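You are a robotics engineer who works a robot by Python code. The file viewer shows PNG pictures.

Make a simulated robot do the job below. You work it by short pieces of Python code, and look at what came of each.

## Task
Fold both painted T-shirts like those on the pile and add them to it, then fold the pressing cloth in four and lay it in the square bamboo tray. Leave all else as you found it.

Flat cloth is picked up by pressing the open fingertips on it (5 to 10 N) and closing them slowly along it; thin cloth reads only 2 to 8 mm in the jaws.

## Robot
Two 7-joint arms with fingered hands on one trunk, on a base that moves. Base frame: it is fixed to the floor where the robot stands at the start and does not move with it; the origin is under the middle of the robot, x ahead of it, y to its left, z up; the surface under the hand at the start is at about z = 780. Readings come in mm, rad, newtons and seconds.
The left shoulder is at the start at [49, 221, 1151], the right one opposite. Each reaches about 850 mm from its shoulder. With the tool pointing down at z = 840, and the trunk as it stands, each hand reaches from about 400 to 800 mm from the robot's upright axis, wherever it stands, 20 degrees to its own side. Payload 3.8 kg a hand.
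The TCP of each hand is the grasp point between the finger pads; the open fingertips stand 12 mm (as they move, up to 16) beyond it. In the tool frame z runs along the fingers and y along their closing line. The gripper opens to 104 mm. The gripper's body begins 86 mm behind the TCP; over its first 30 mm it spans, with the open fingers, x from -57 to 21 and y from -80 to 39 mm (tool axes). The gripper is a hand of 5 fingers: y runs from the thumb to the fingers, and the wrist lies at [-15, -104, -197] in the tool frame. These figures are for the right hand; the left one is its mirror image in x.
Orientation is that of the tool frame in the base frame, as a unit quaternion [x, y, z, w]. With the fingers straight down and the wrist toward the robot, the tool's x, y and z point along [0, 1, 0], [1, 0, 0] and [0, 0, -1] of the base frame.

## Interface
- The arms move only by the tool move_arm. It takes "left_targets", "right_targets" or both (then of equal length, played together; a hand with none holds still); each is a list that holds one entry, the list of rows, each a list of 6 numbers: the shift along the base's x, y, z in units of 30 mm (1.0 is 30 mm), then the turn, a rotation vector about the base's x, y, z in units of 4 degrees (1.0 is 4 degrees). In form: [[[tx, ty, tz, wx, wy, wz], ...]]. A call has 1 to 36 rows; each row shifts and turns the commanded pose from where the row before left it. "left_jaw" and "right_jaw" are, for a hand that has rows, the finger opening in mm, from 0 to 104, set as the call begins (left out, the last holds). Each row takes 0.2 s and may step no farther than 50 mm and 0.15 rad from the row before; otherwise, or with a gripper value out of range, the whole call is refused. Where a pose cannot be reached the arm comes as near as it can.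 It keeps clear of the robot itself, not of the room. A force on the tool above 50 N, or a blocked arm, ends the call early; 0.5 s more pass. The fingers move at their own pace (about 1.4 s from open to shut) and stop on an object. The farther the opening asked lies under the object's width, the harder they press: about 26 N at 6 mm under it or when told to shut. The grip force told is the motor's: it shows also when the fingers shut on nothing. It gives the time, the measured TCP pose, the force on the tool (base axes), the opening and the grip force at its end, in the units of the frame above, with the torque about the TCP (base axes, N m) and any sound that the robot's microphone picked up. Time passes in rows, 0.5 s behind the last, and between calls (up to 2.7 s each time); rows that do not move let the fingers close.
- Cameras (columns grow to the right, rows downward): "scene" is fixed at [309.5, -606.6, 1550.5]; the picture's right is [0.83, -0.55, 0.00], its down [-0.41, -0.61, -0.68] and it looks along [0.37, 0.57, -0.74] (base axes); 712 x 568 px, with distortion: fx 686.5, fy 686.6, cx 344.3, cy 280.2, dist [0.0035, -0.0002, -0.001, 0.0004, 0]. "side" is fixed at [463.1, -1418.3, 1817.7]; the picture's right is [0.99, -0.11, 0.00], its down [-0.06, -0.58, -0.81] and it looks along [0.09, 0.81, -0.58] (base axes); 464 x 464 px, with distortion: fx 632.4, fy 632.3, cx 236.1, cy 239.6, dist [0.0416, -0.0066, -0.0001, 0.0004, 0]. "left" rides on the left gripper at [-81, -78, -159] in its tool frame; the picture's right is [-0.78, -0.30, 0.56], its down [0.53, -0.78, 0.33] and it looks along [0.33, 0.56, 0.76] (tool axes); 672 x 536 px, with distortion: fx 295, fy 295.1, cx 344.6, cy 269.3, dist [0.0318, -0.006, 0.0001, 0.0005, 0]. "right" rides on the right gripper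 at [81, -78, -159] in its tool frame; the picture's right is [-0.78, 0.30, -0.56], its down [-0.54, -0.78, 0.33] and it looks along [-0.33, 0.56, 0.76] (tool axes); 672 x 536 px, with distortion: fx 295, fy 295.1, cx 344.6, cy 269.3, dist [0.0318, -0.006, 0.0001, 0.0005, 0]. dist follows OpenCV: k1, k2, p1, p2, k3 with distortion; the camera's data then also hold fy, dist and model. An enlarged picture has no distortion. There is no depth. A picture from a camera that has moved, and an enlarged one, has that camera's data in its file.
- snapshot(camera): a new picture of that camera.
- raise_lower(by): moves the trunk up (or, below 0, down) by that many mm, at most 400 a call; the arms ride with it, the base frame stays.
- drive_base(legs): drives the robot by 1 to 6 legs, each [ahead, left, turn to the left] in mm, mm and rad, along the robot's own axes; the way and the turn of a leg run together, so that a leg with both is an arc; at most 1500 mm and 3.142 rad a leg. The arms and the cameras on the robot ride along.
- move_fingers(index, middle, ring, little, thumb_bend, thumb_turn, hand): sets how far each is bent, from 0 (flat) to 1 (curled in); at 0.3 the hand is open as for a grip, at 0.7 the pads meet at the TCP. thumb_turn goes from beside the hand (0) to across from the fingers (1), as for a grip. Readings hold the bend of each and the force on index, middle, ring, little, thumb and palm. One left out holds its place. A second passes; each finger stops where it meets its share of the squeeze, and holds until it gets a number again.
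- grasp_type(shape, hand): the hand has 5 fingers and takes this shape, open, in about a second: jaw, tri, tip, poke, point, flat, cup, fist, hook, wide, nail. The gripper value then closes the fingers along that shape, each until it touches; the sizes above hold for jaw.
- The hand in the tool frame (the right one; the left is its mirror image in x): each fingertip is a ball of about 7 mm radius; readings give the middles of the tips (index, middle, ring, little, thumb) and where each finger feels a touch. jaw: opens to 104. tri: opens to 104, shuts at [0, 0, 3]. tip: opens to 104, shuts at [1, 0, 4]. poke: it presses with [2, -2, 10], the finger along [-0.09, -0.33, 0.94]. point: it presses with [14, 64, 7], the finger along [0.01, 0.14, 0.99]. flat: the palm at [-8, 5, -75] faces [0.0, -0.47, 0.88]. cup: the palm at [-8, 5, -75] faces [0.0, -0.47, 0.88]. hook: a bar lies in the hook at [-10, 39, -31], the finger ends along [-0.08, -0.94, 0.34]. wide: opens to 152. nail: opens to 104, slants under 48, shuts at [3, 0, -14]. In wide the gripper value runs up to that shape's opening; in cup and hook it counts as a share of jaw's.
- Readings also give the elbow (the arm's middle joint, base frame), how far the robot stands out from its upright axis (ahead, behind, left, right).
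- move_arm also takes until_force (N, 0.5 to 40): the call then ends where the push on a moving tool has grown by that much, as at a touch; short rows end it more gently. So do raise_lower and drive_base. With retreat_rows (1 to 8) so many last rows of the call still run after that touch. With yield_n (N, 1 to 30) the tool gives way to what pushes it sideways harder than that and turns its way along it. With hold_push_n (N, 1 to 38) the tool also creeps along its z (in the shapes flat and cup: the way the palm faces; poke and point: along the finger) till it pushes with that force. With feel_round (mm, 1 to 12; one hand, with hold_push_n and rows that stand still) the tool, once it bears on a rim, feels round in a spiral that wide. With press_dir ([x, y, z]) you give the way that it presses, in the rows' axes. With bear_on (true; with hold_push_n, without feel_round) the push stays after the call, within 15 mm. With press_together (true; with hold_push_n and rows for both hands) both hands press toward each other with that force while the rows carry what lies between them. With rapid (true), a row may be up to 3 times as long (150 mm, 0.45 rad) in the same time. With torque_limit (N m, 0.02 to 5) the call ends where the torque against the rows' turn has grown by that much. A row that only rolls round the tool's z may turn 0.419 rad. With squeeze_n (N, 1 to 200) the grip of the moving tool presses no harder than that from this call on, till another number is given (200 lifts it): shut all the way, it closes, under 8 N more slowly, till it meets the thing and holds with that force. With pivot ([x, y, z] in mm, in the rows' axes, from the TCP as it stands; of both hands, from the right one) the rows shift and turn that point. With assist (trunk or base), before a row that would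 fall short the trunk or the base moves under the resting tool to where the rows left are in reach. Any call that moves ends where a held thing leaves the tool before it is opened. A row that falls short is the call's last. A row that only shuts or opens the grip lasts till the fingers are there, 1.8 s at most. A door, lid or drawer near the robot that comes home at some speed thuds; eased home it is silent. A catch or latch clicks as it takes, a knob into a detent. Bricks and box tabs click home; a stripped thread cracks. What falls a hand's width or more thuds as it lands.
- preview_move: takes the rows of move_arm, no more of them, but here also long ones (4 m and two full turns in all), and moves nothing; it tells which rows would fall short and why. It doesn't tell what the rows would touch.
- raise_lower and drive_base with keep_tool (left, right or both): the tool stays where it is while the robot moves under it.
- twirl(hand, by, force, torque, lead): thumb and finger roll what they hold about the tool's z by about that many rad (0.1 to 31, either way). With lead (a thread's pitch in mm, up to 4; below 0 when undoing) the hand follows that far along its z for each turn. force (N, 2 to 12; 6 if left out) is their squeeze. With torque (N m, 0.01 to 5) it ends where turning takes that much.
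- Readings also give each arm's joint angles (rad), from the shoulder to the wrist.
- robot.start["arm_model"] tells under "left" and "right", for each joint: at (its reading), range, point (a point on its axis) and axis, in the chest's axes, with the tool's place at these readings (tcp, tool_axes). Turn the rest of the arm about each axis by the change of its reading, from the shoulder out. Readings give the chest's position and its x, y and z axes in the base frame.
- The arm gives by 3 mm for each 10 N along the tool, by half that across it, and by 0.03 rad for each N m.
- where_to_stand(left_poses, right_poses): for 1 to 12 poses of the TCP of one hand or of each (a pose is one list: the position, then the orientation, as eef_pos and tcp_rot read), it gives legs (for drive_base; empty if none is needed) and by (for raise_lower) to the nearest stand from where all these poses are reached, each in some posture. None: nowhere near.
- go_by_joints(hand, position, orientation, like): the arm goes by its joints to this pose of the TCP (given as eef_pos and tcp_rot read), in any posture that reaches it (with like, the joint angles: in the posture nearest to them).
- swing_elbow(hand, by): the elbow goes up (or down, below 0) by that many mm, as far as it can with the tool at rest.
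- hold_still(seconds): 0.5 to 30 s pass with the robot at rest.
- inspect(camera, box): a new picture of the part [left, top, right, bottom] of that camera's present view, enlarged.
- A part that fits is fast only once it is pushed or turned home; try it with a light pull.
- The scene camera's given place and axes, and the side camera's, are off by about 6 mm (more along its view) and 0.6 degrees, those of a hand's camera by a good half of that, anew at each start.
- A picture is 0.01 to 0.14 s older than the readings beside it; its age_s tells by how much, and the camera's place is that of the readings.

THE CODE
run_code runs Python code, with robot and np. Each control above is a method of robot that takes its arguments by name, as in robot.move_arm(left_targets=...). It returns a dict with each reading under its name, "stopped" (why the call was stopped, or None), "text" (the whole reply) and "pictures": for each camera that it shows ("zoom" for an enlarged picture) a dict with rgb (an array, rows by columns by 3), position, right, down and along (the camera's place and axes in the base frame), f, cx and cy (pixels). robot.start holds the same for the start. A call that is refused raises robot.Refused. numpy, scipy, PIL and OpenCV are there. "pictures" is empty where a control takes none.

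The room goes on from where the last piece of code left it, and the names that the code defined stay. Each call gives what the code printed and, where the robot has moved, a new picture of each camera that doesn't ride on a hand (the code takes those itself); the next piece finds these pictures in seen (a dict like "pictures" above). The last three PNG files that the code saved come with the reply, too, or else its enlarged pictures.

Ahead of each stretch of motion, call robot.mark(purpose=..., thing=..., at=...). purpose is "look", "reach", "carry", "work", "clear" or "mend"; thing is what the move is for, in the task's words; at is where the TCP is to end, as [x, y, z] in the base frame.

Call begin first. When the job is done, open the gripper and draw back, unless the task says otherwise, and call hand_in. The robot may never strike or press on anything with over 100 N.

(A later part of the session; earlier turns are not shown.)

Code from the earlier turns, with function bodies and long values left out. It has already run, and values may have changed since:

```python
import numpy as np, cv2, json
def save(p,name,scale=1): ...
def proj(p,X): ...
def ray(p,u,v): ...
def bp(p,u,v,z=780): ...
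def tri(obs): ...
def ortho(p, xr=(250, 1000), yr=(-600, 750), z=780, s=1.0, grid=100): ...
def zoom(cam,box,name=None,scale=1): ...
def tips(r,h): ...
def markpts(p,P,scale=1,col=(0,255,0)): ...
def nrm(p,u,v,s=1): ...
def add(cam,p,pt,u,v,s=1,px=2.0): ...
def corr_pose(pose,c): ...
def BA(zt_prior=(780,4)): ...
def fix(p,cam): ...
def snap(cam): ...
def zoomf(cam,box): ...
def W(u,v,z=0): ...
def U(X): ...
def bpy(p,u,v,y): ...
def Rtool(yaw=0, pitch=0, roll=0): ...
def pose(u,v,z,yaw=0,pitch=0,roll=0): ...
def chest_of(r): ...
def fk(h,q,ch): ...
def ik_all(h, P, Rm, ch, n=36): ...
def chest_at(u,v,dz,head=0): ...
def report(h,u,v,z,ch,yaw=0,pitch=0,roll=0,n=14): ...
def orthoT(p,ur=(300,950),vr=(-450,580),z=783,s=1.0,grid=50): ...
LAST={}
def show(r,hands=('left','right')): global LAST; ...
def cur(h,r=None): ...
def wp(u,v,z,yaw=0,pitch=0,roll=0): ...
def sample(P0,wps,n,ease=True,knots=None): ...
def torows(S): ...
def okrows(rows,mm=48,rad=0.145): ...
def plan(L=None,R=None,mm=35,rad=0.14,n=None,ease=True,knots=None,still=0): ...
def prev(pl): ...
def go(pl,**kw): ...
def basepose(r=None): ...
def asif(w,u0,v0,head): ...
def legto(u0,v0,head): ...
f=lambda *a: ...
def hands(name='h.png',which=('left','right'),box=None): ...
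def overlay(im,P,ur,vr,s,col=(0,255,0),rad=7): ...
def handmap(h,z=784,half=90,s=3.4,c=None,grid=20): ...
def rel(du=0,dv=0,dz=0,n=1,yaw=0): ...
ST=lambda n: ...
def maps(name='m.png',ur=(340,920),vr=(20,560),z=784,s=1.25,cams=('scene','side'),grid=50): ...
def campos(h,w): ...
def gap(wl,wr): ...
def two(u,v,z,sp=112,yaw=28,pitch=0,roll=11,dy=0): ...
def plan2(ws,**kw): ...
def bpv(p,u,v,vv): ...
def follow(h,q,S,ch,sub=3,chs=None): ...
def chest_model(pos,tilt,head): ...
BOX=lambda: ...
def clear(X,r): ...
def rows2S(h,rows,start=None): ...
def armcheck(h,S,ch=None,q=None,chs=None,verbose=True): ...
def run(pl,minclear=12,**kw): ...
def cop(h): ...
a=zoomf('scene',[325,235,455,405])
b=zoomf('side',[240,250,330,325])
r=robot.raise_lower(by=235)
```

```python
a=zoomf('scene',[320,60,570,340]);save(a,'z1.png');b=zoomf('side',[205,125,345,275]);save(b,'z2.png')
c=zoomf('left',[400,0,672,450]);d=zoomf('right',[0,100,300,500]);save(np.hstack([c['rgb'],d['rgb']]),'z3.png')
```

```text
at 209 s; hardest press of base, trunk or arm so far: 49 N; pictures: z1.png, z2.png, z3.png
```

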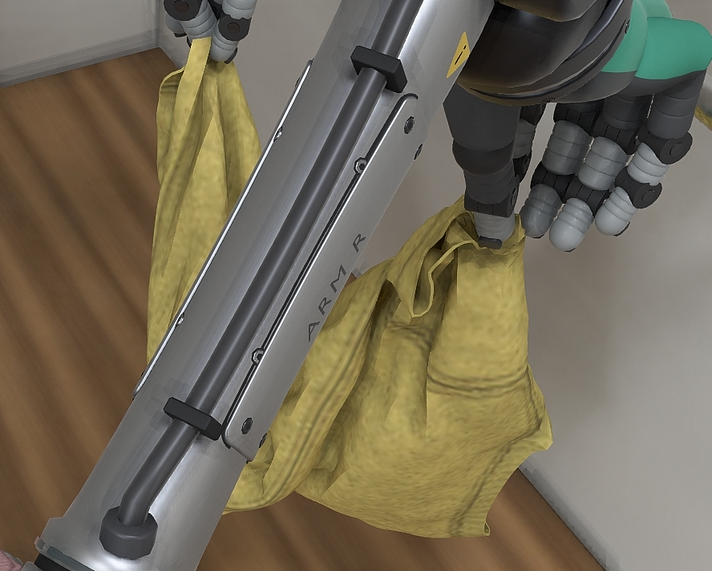

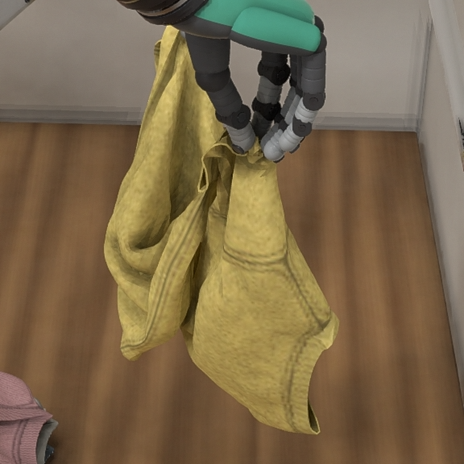

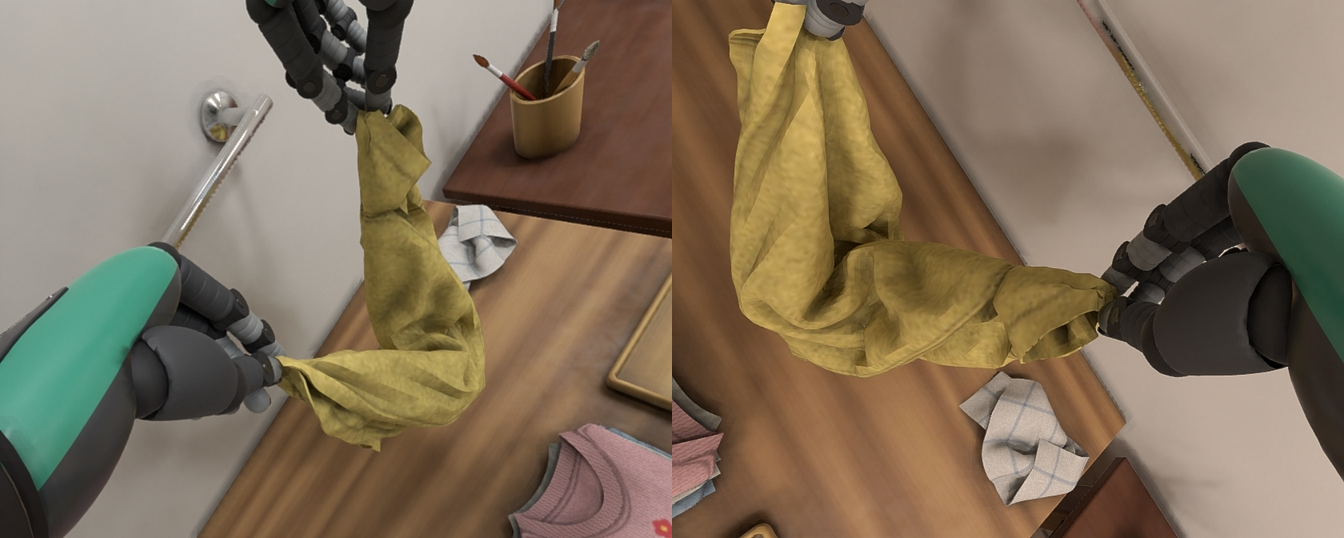

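```python
robot.mark(purpose='carry',thing='yellow T-shirt',at=list(W(630,320,1190)))
pl=plan(L=[wp(630,320,1190,-10,5)],R=[wp(660,-70,1190,30,5)],mm=38)
run(pl)
a=zoomf('scene',[180,0,570,340]);save(a,'z1.png');b=zoomf('side',[180,80,345,275]);save(b,'z2.png')
c=zoomf('left',[400,0,672,450]);d=zoomf('right',[0,50,330,500]);save(np.hstack([c['rgb'],d['rgb']]),'z3.png')
```

```text
rows 13 | every row is in reach
   left min clearance (83, 'elbow', 'left wall', 13) end elbow [ 270.  424. 1166.] q [1.19, 0.83, -0.47, 1.6, 1.06, -1.58, 0.16] max err 0
   right min clearance (256, 'wrist', 'back wall', 1) end elbow [ 386. -359. 1202.] q [1.45, 0.58, -0.89, 1.6, 1.1, -1.48, 0.39] max err 0
t 211.9 stopped None
left uvz [ 629.7  321.5 1191. ] yaw -9.8 zaxis [ 0.09 -0.01 -1.  ] F [ 0.6 -0.5  0.3] w 0.0 gf 26.3 ff [0.0, 0.0, 0.1, 0.1, 0.0, 0.1]
   elbow [ 271.  425. 1164.] q [1.18, 0.83, -0.47, 1.61, 1.05, -1.58, 0.16] tips [[-6.2, 13.4, 6.4], [9.8, -7.0, 0.5], [27.8, 0.4, -0.2], [41.9, 1.2, -11.8], [-1.1, 4.9, 2.0]]
right uvz [ 659.6  -71.7 1191.2] yaw 30.0 zaxis [ 0.07  0.04 -1.  ] F [-0.8  0.1 -0.8] w 0.1 gf 25.8 ff [0.0, 0.0, 0.0, 0.0, 0.0, 0.0]
   elbow [ 385. -356. 1201.] q [1.44, 0.57, -0.87, 1.6, 1.09, -1.49, 0.38] tips [[6.0, 9.0, 4.6], [-11.9, 7.5, 6.3], [-26.8, 0.2, 0.6], [-41.7, 1.6, -12.7], [0.5, -6.4, 4.4]]
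at 213 s; hardest press of base, trunk or arm so far: 49 N; pictures: scene, side, z1.png, z2.png, z3.png
```

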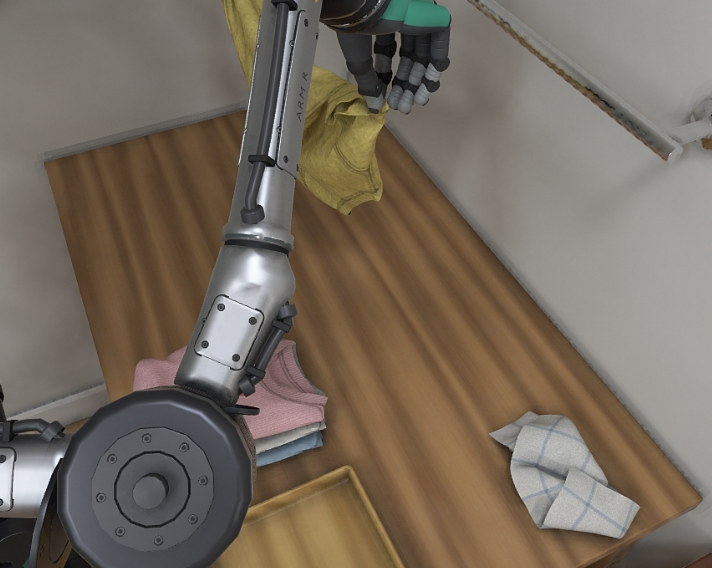

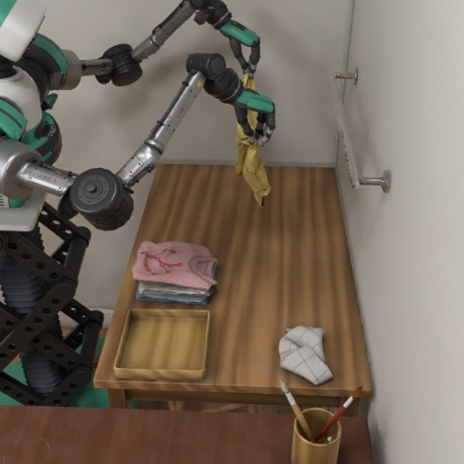

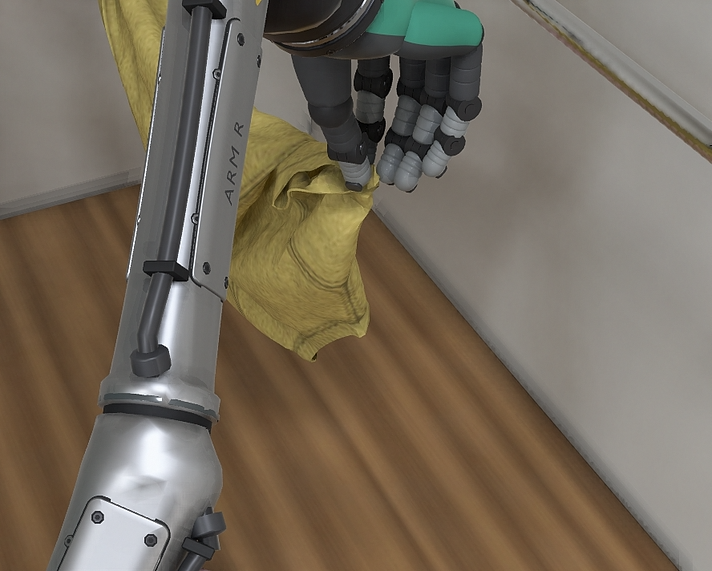

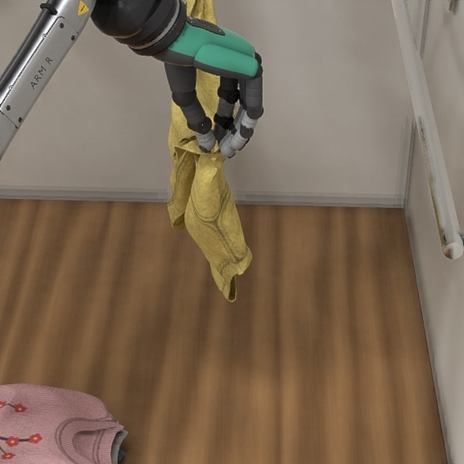

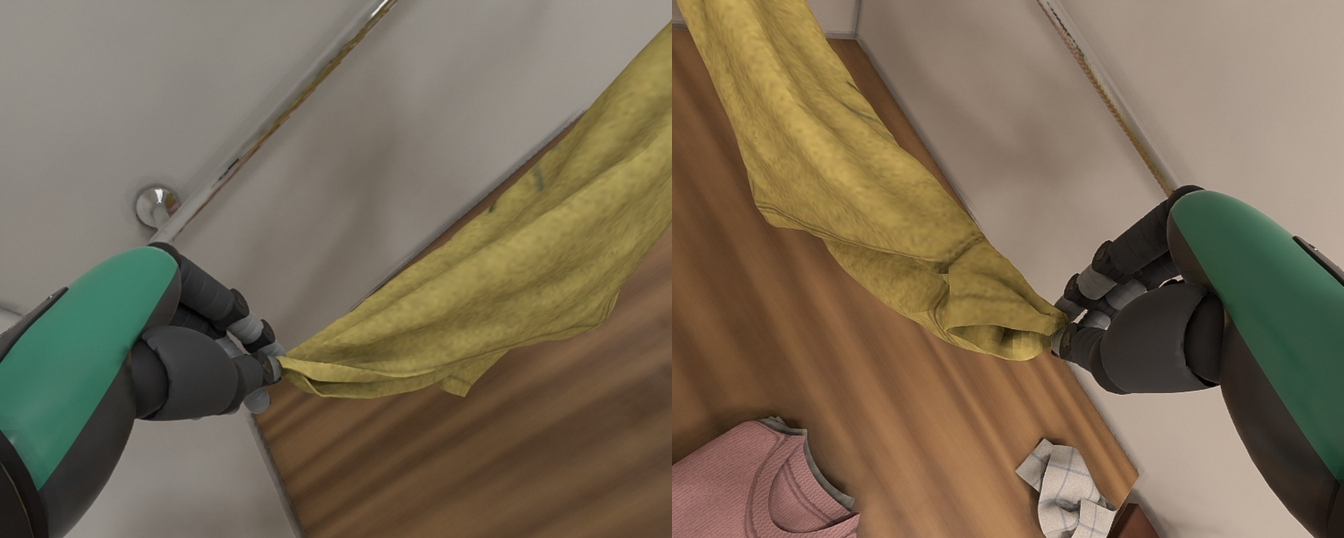

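```python
X=tri([(c,606,324),(d,98,224)]);print(U(X[0]).round(),X[1])
X=tri([(c,619,291),(d,78,193)]);print(U(X[0]).round(),X[1])
c2=zoomf('left',[480,150,672,400]);d2=zoomf('right',[0,120,160,320]);save(np.hstack([c2['rgb'],d2['rgb']]),'z3.png')
b2=zoomf('side',[215,120,295,215]);save(b2,'z2.png')
print(basepose())
```

```text
[610. 131. 982.] [1.5 1.5]
[ 603.  129. 1040.] [2.7 2.7]
[ 71.3   -28.4    -0.073]
at 213 s; hardest press of base, trunk or arm so far: 49 N; pictures: z3.png, z2.png
```

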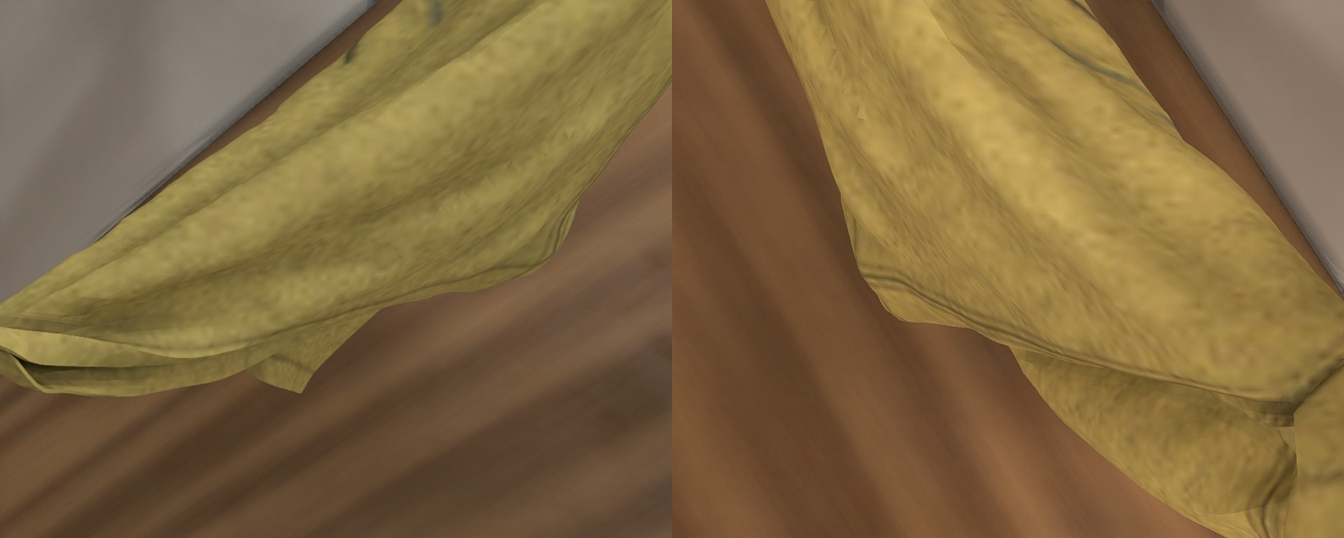

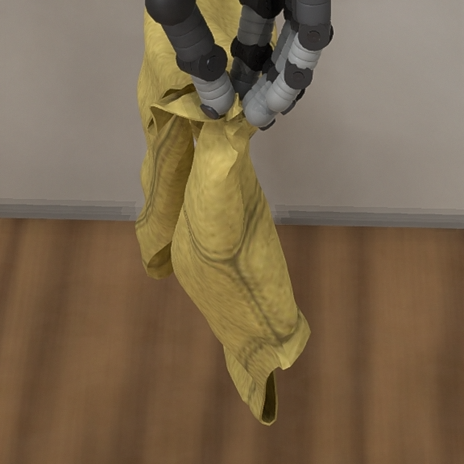

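```python
robot.mark(purpose='carry',thing='yellow T-shirt',at=list(W(600,-45,1000)))
L=[wp(735,355,1135,-5,8),wp(670,360,1062,-5,8),wp(590,360,1003,-5,8)]
R=[wp(745,-52,1135,28,8),wp(685,-48,1062,26,8),wp(610,-48,1003,24,8)]
pl=plan(L=L,R=R,mm=32)
run(pl)
a=zoomf('scene',[180,60,520,400]);save(a,'z1.png');b=zoomf('side',[180,130,345,295]);save(b,'z2.png')
c=zoomf('left',[400,0,672,450]);d=zoomf('right',[0,50,330,500]);save(np.hstack([c['rgb'],d['rgb']]),'z3.png')
```

```text
rows 16 | every row is in reach
   left min clearance (37, 'elbow', 'left wall', 16) end elbow [ 149.  470. 1121.] q [0.49, 1.12, -0.35, 1.86, 1.0, -1.04, 0.3] max err 0
   right min clearance (193, 'wrist', 'rail', 7) end elbow [ 334. -392. 1110.] q [1.03, 0.71, -1.03, 1.94, 0.68, -1.23, 0.73] max err 0
t 216.5 stopped None
left uvz [ 589.5  359.6 1003.7] yaw -4.8 zaxis [ 0.14 -0.01 -0.99] F [-0.1 -0.5  0.2] w 0.0 gf 25.9 ff [0.1, 0.0, 0.0, 0.1, 0.1, 0.0]
   elbow [ 146.  471. 1124.] q [0.49, 1.13, -0.35, 1.87, 1.0, -1.04, 0.3] tips [[-6.2, 13.4, 6.4], [9.8, -7.0, 0.5], [27.8, 0.4, -0.2], [41.9, 1.2, -11.8], [-0.6, 6.1, 0.4]]
right uvz [ 608.   -46.5 1004.7] yaw 24.1 zaxis [ 0.12  0.06 -0.99] F [-1.1  0.4  0. ] w 0.1 gf 26.2 ff [0.0, 0.1, 0.0, 0.1, 0.0, 0.0]
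   elbow [ 339. -392. 1111.] q [1.04, 0.71, -1.03, 1.94, 0.69, -1.23, 0.74] tips [[6.0, 9.0, 4.6], [-12.4, 6.9, 6.8], [-26.8, 0.2, 0.6], [-41.7, 1.6, -12.7], [0.5, -6.4, 4.4]]
at 219 s; hardest press of base, trunk or arm so far: 49 N; pictures: scene, side, z1.png, z2.png, z3.png
```

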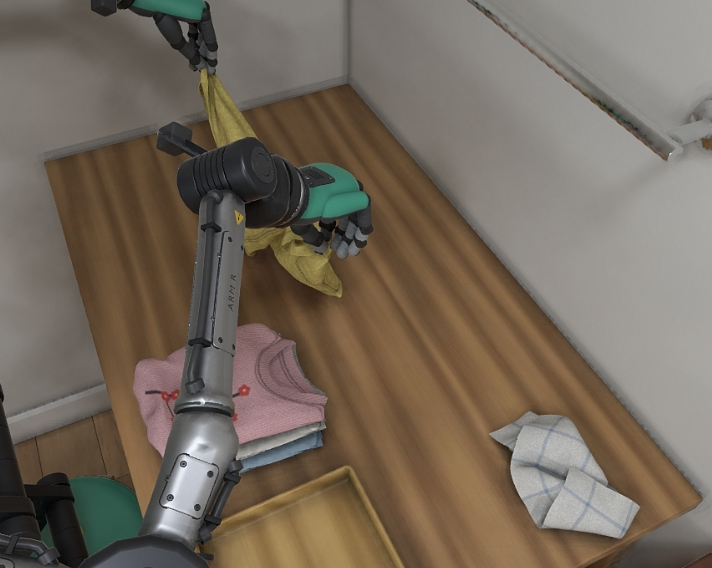

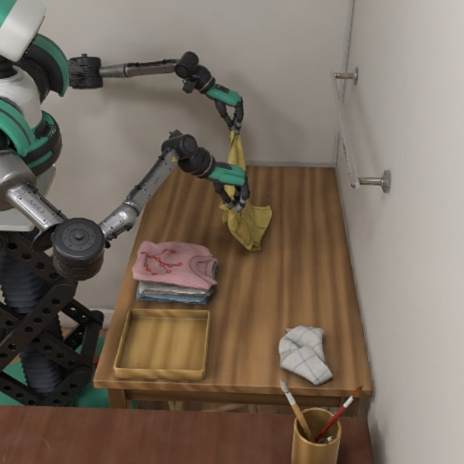

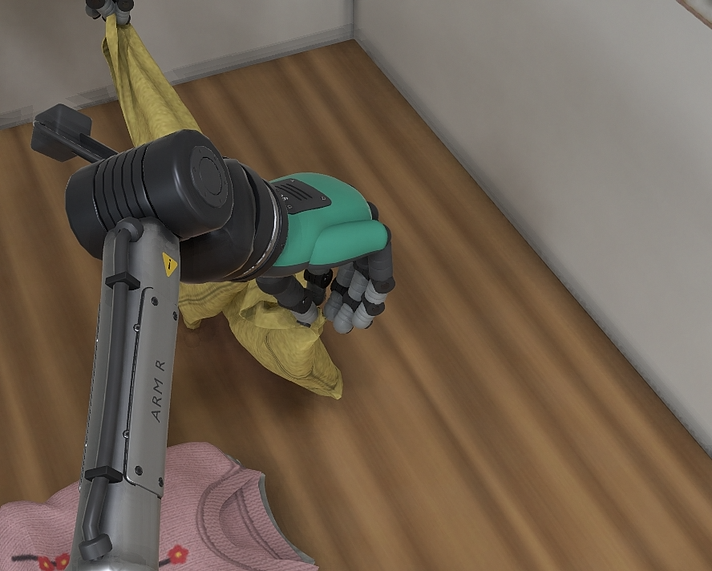

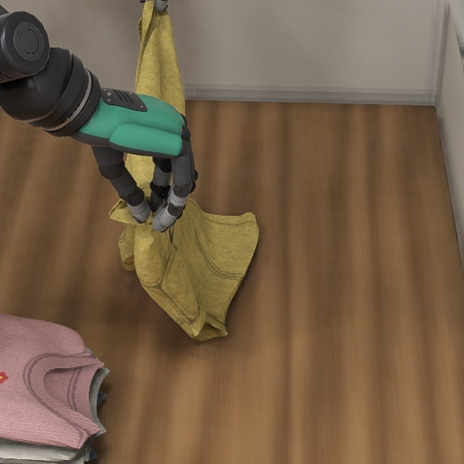

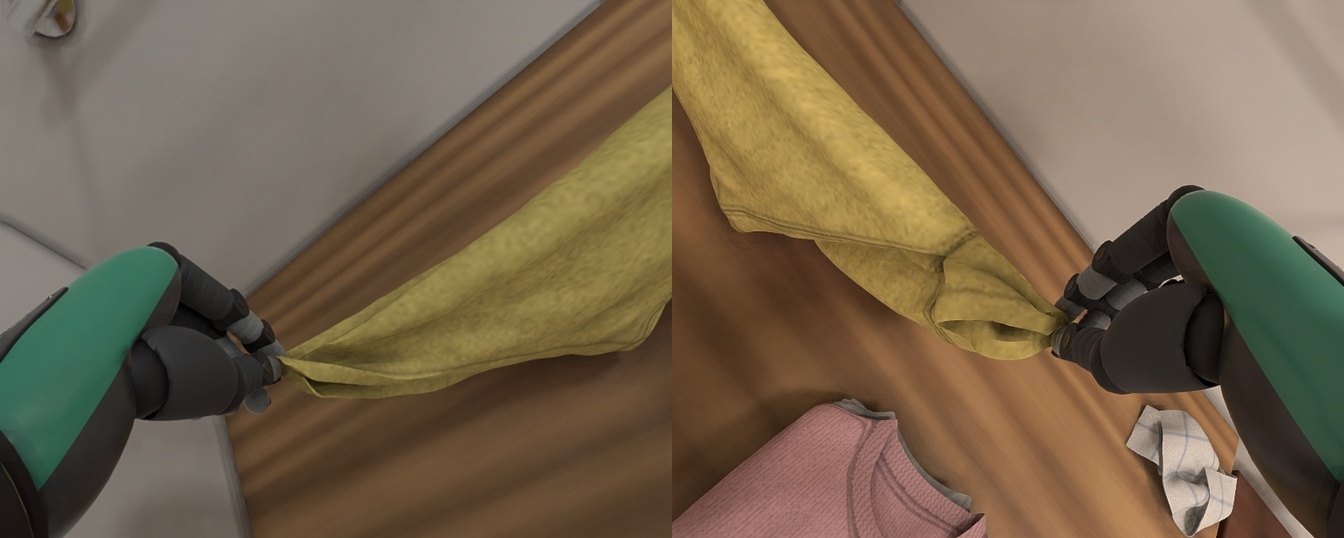

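```python
X=tri([(c,634,349),(d,65,231)]);print(U(X[0]).round(),X[1])
X=tri([(a,190,328),(d,65,231)]);print(U(X[0]).round(),X[1])
X=tri([(b,128,268),(d,65,231)]);print(U(X[0]).round(),X[1])
for q in[(256,212),(205,210),(243,277),(226,337)]: print(U(bp(b,*q,785)).round())
save(zoomf('right',[0,120,160,320]),'z3.png');save(zoomf('side',[210,185,285,260]),'z2.png')
```

```text
[572. 168. 796.] [0.7 0.7]
[576. 171. 790.] [3.1 3.1]
[575. 172. 790.] [3.2 3.2]
[710. 295. 785.]
[655. 297. 785.]
[696. 171. 785.]
[680.  66. 785.]
at 222 s; hardest press of base, trunk or arm so far: 49 N; pictures: z3.png, z2.png
```

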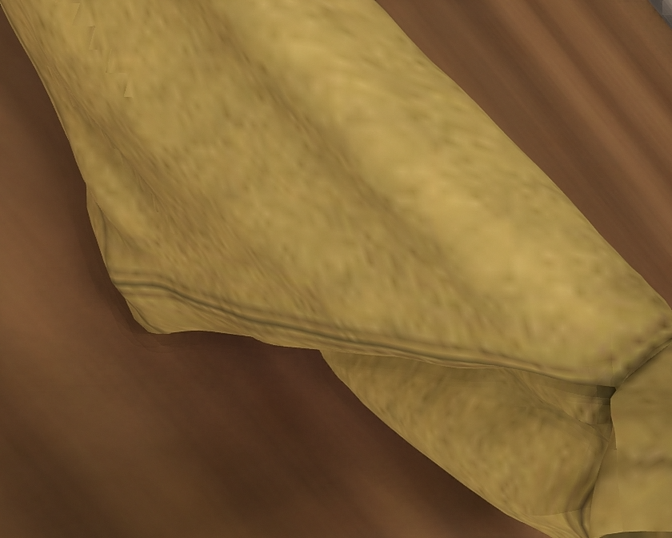

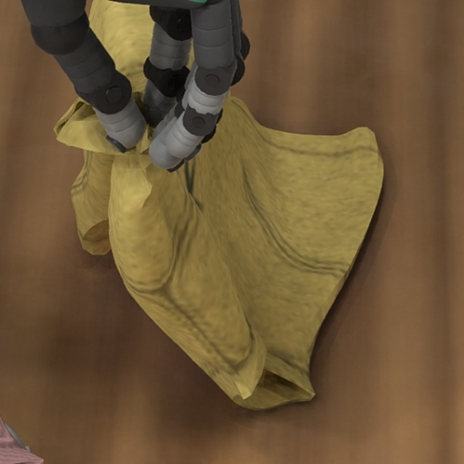

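```python
robot.mark(purpose='carry',thing='yellow T-shirt',at=list(W(765,-45,845)))
L=[wp(625,360,965,-3,8),wp(690,360,915,0,12),wp(745,358,855,3,18)]
R=[wp(645,-48,965,24,10),wp(712,-46,915,24,15),wp(765,-44,848,24,20)]
pl=plan(L=L,R=R,mm=32)
run(pl)
maps('m.png',ur=(480,860),vr=(-80,400),z=785,s=1.5,cams=('scene','side'),grid=50)
d=zoomf('right',[0,100,330,536]);save(d,'z3.png')
```

```text
rows 10 | every row is in reach
   left min clearance (41, 'elbow', 'left wall', 1) end elbow [ 257.  361. 1051.] q [0.75, 0.56, -0.57, 1.04, 0.6, -0.56, 0.19] max err 0
   right min clearance (88, 'wrist', 'pile', 10) end elbow [ 352. -303. 1068.] q [0.96, 0.38, -1.12, 1.06, 0.5, -0.47, 0.56] max err 0
t 226.0 stopped None
left uvz [744.7 357.7 854.4] yaw 2.6 zaxis [ 0.3   0.01 -0.95] F [ 0.1 -0.3  0. ] w 0.0 gf 26.2 ff [0.0, 0.1, 0.1, 0.0, 0.0, 0.1]
   elbow [ 256.  362. 1054.] q [0.76, 0.56, -0.56, 1.03, 0.63, -0.56, 0.16] tips [[-6.2, 13.4, 6.4], [9.8, -7.0, 0.5], [27.8, 0.4, -0.2], [41.9, 1.2, -11.8], [-0.6, 6.1, 0.4]]
right uvz [765.4 -42.5 846.9] yaw 23.6 zaxis [ 0.32  0.13 -0.94] F [-0.3  0.9  0.3] w 0.1 gf 26.3 ff [0.0, 0.0, 0.0, 0.1, 0.0, 0.0]
   elbow [ 353. -301. 1068.] q [0.96, 0.38, -1.12, 1.06, 0.47, -0.47, 0.57] tips [[6.0, 9.0, 4.6], [-12.4, 6.9, 6.8], [-26.8, 0.2, 0.6], [-41.7, 1.6, -12.7], [0.2, -6.7, 3.4]]
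at 226 s; hardest press of base, trunk or arm so far: 49 N; pictures: scene, side, m.png, z3.png
```

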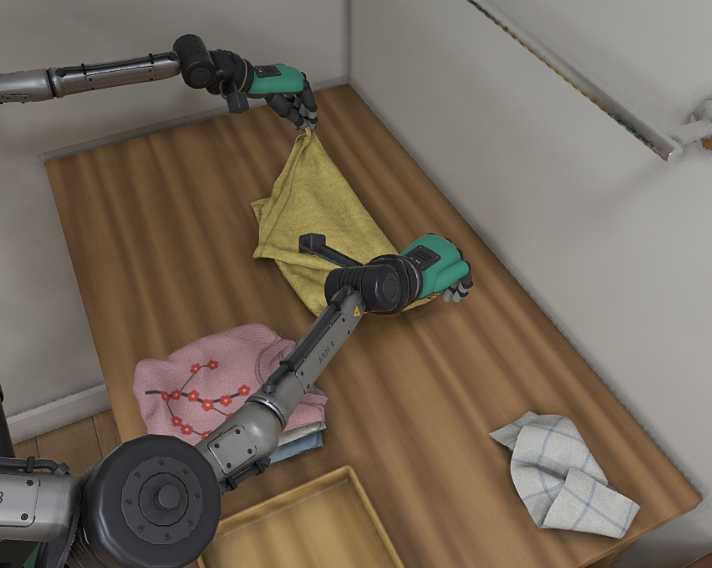

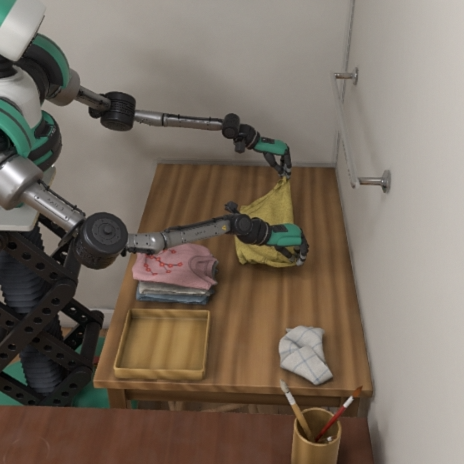

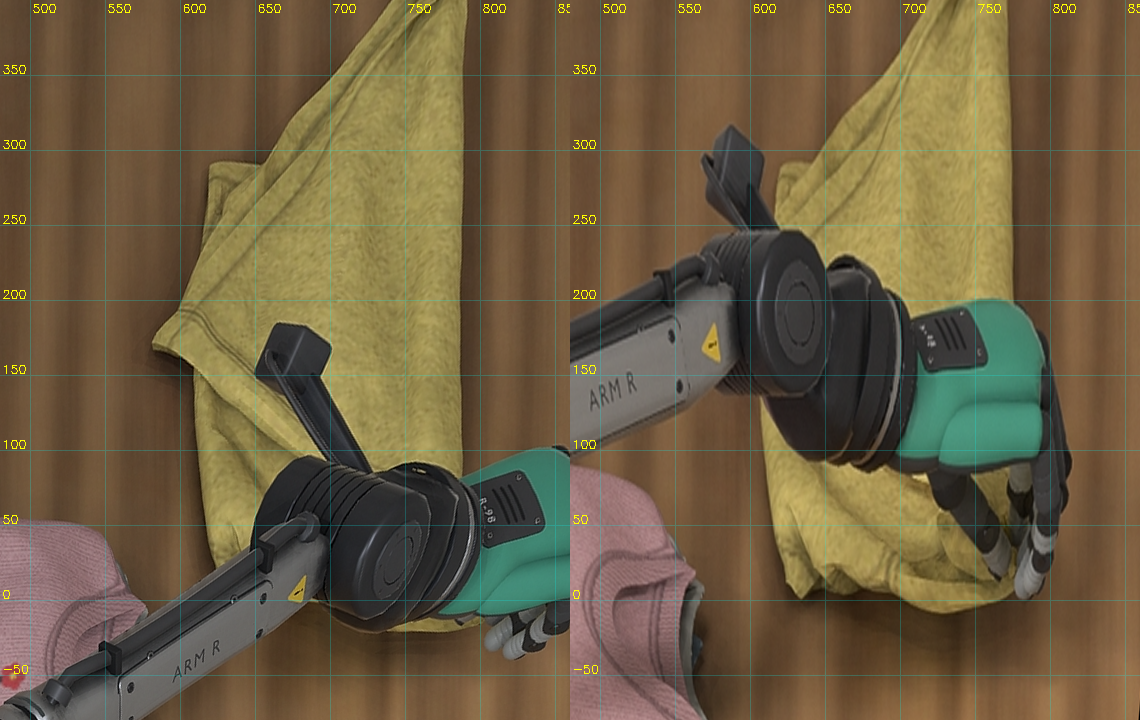

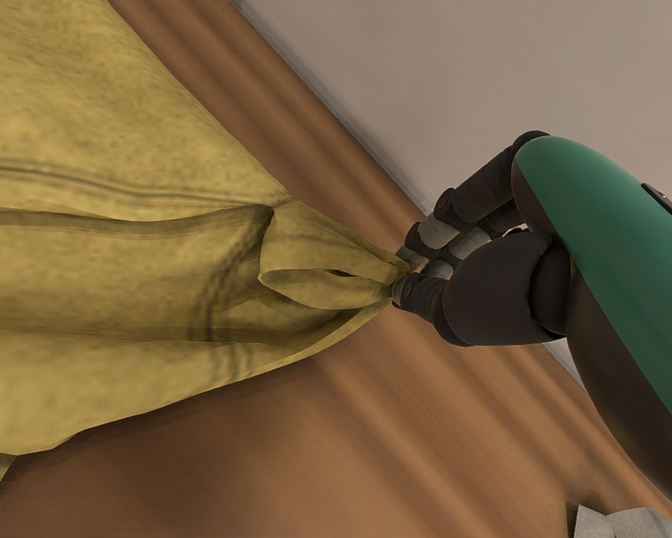

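```python
a=zoomf('scene',[235,195,325,285]);save(a,'z1.png')
c=zoomf('left',[560,100,672,330]);save(c,'z2.png')
maps('m.png',ur=(550,690),vr=(120,260),z=786,s=4,cams=('scene','left'),grid=10)
```

```text
at 226 s; hardest press of base, trunk or arm so far: 49 N; pictures: z1.png, z2.png, m.png
```

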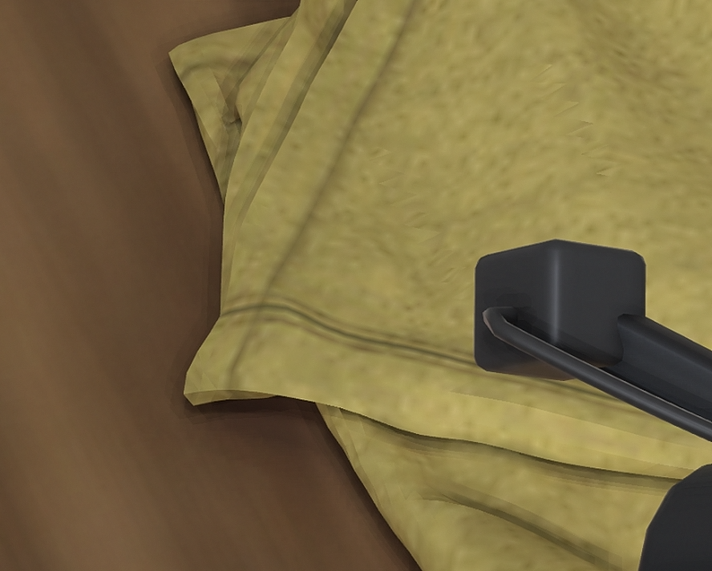

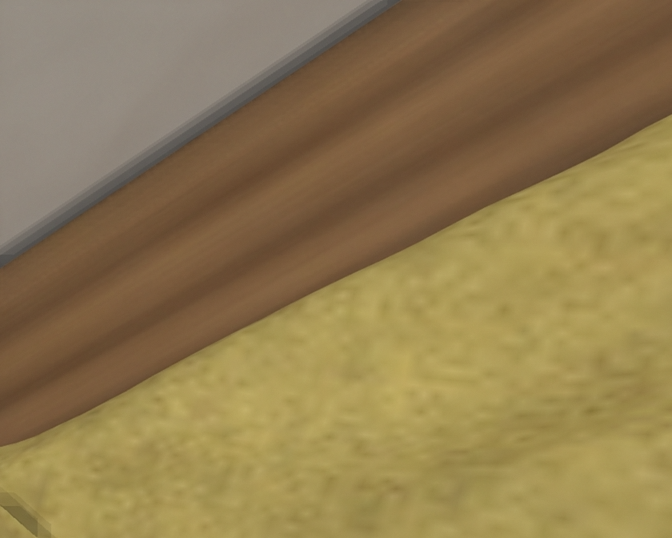

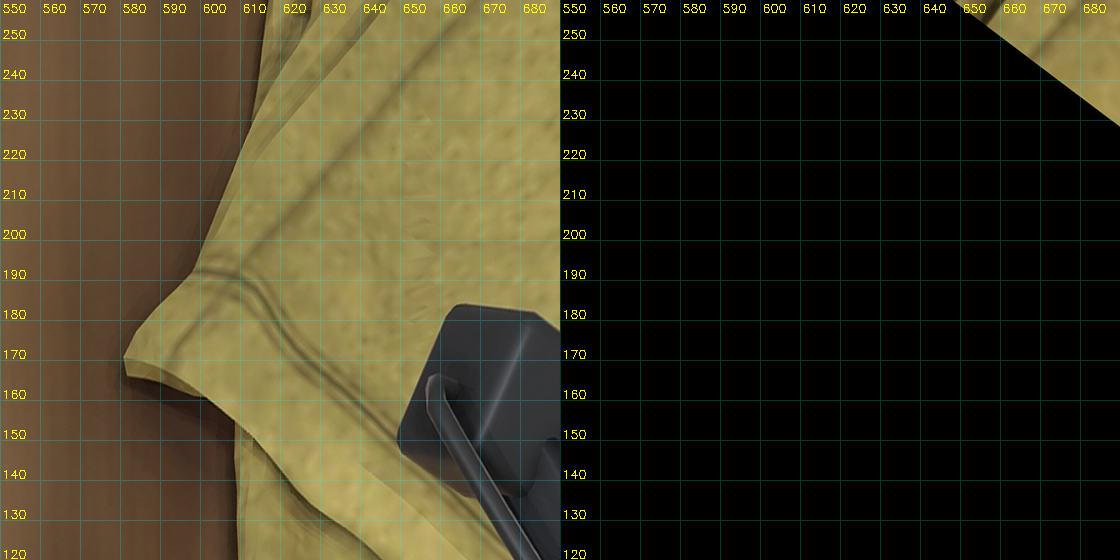

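```python
for yaw,pit,rol in[(50,4,-10),(40,6,-10),(30,8,-8),(55,10,-10)]:
    w=wp(603,183,793,yaw,pit,rol)
    pl=plan(R=[wp(745,-35,880,26,16),wp(630,140,860,yaw,pit,rol),w],mm=38)
    prev(pl);armcheck('right',rows2S('right',pl['right_targets'][0]));print(gap(cur('left'),w))
b=zoomf('side',[215,195,275,255]);save(b,'z2.png')
```

```text
rows 14 | every row is in reach
   right min clearance (97, 'wrist', 'pile', 14) end elbow [ 349. -169. 1065.] q [1.0, -0.07, -1.41, 0.95, 0.49, -0.74, 0.42] max err 0
(np.float64(83.0), (np.int64(0), np.int64(6)))
rows 14 | every row is in reach
   right min clearance (102, 'wrist', 'pile', 1) end elbow [ 341. -162. 1056.] q [0.95, -0.1, -1.38, 0.97, 0.27, -0.82, 0.68] max err 0
(np.float64(82.0), (np.int64(0), np.int64(6)))
rows 14 | every row is in reach
   right min clearance (102, 'wrist', 'pile', 1) end elbow [ 332. -154. 1049.] q [0.91, -0.13, -1.35, 0.96, 0.12, -0.9, 0.89] max err 0
(np.float64(82.0), (np.int64(0), np.int64(6)))
rows 14 | every row is in reach
   right min clearance (73, 'wrist', 'pile', 14) end elbow [ 347. -192. 1054.] q [0.96, 0.01, -1.4, 1.04, 0.46, -0.6, 0.38] max err 0
(np.float64(88.0), (np.int64(0), np.int64(1)))
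at 226 s; hardest press of base, trunk or arm so far: 49 N; pictures: scene, side, z2.png
```

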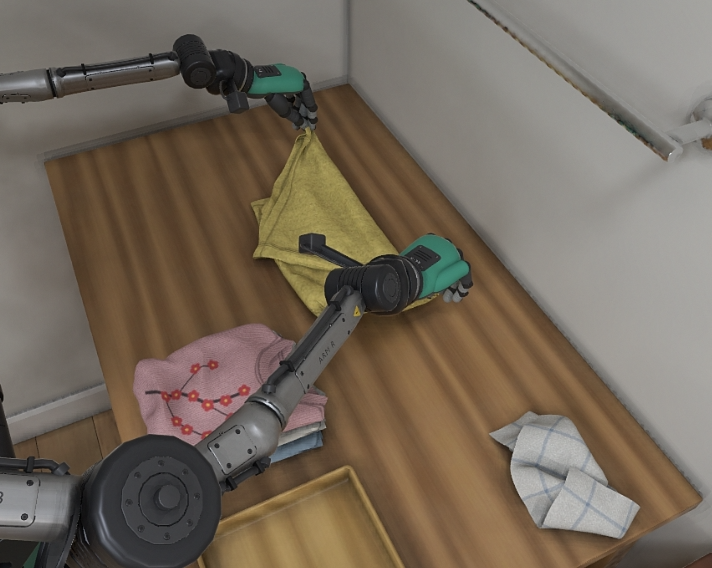

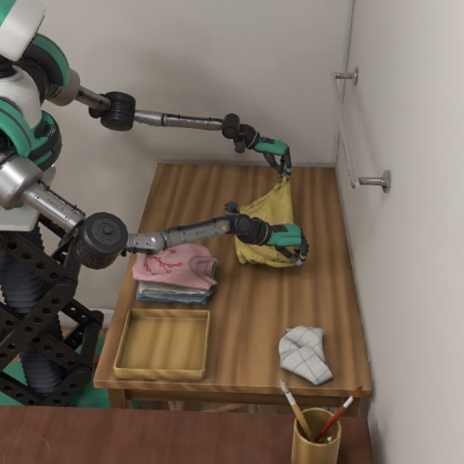

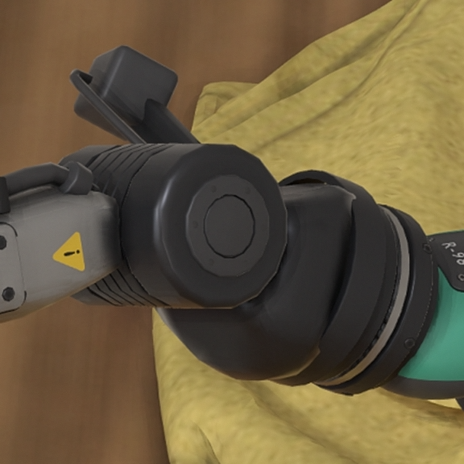

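```python
robot.mark(purpose='reach',thing='yellow T-shirt hem corner',at=list(W(600,180,795)))
pl=plan(R=[wp(752,-35,880,26,16),wp(650,110,870,42,9,-6),wp(598,178,830,48,6,-8)],mm=38)
pl['right_targets'][0]=ST(2)+pl['right_targets'][0]
run(pl,right_jaw=30)
a=zoomf('scene',[225,195,325,285]);save(a,'z1.png')
d=snap('right');save(d,'z2.png')
save(handmap('right',z=788,half=70,s=4),'hm.png')
```

```text
rows 15 | every row is in reach
   right min clearance (86, 'wrist', 'pile', 1) end elbow [ 356. -195. 1066.] q [1.01, 0.02, -1.37, 1.15, 0.47, -0.82, 0.49] max err 0
t 230.3 stopped None
right uvz [598.6 177.6 830.8] yaw 48.4 zaxis [ 0.17 -0.02 -0.99] F [-0.4 -0.1  0.6] w 31.7 gf 0.1 ff [0.0, 0.0, 0.0, 0.0, 0.1, 0.0]
   elbow [ 361. -195. 1068.] q [1.01, 0.02, -1.37, 1.15, 0.48, -0.83, 0.48] tips [[5.8, 21.6, 4.3], [-11.3, 22.2, 3.6], [-28.0, 23.2, 0.8], [-42.7, 24.3, -12.2], [0.0, -23.2, 3.2]]
at 230 s; hardest press of base, trunk or arm so far: 49 N; pictures: scene, side, z1.png, z2.png, hm.png
```

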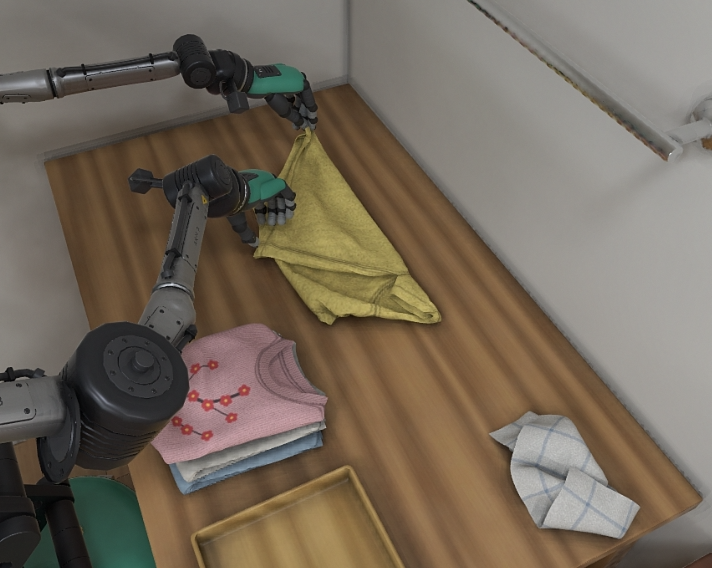

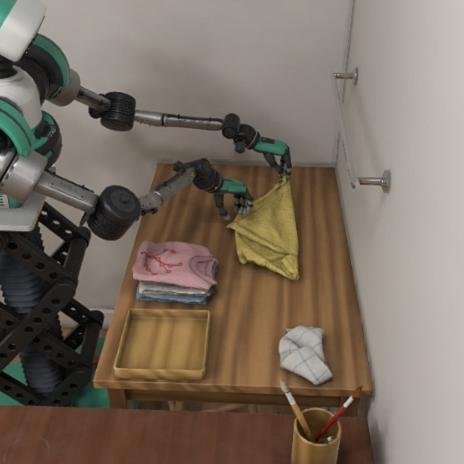

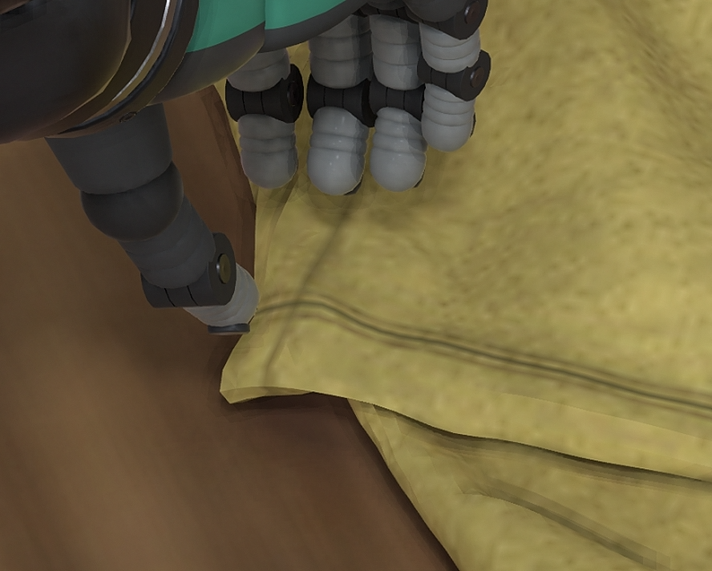

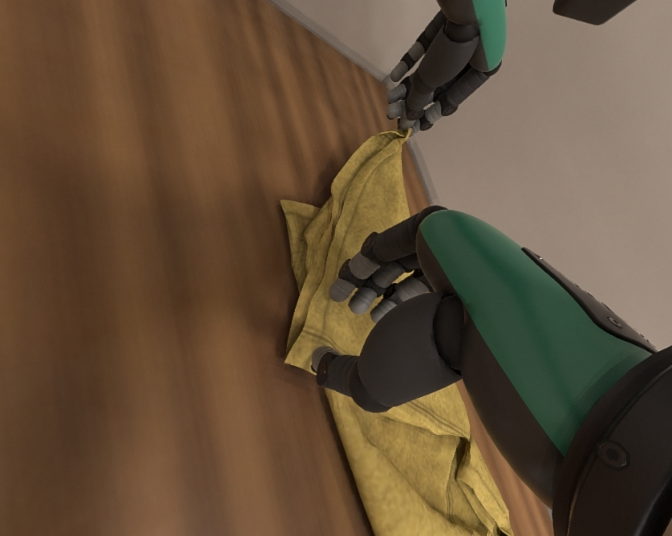

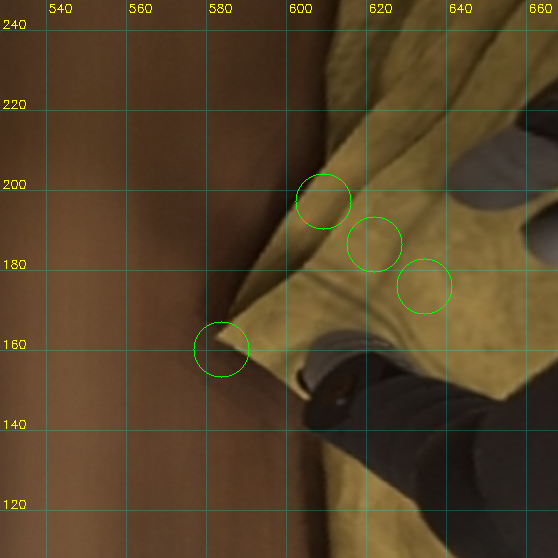

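```python
d=zoomf('right',[255,270,375,400]);save(d,'z2.png')
b=zoomf('side',[215,200,265,250]);save(b,'z3.png')
```

```text
at 230 s; hardest press of base, trunk or arm so far: 49 N; pictures: z2.png, z3.png
```

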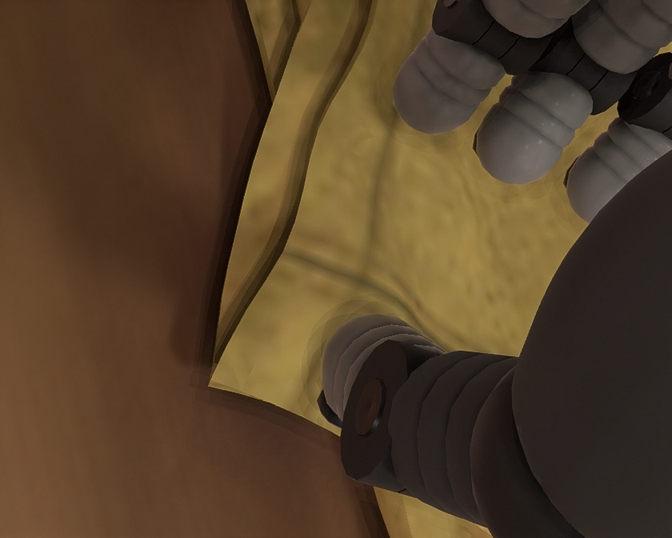

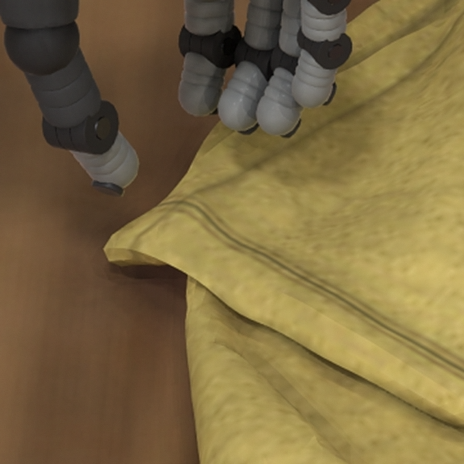

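```python
for nm,pa,pb,pd in[('corner',(220,388),(104,247),(209,384)),('seam end',(256,314),(160,207),(285,252)),('seam x hem',(292,304),(188,199),(370,283))]:
    X=tri([(a,*pa),(b,*pb),(d,*pd)]);print(nm,U(X[0]).round(1),X[1])
for q in[(375,488),(395,540),(272,105),(247,0)]: print(U(bp(d,*q,786)).round())
```

```text
corner [580.4 163.8 793.2] [1.  0.6 1.1]
seam end [596.7 180.  797.8] [0.9 0.8 0.4]
seam x hem [604.8 171.2 806.6] [2.  1.9 0.5]
[611. 136. 786.]
[613. 127. 786.]
[612. 206. 786.]
[613. 227. 786.]
at 230 s; hardest press of base, trunk or arm so far: 49 N; pictures: none, as the robot has not moved
```

```python
pl=plan(R=[wp(599,180,815,47,6,-16),wp(599.5,180,803,47,6,-17)],n=3,still=4)
run(pl,right_jaw=26,hold_push_n=8)
print(cop('right'),LAST['right_wrist_torque'])
a=zoomf('scene',[225,195,325,285]);save(a,'z1.png')
d=zoomf('right',[255,250,395,400]);save(d,'z2.png')
save(handmap('right',z=786,half=70,s=4),'hm.png')
```

```text
rows 7 | every row is in reach
   right min clearance (107, 'wrist', 'pile', 3) end elbow [ 347. -171. 1060.] q [0.98, -0.06, -1.44, 1.05, 0.25, -0.85, 0.61] max err 0
t 231.8 stopped None
right uvz [601.9 180.8 794.2] yaw 47.2 zaxis [ 0.29 -0.12 -0.95] F [-1.2 -0.3  8.3] w 26.4 gf 0.1 ff [0.0, 0.0, 0.0, 0.1, 2.6, 0.1]
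   elbow [ 344. -168. 1060.] q [0.97, -0.08, -1.44, 1.01, 0.23, -0.82, 0.61] tips [[5.9, 19.1, 3.8], [-11.3, 20.1, 4.2], [-27.6, 22.0, 1.1], [-43.2, 23.3, -12.4], [-1.6, -20.1, 3.1]]
[  0.3 -10.7  11.3] [-0.07, 0.06, -0.01]
at 232 s; hardest press of base, trunk or arm so far: 49 N; pictures: scene, side, z1.png, z2.png, hm.png
```

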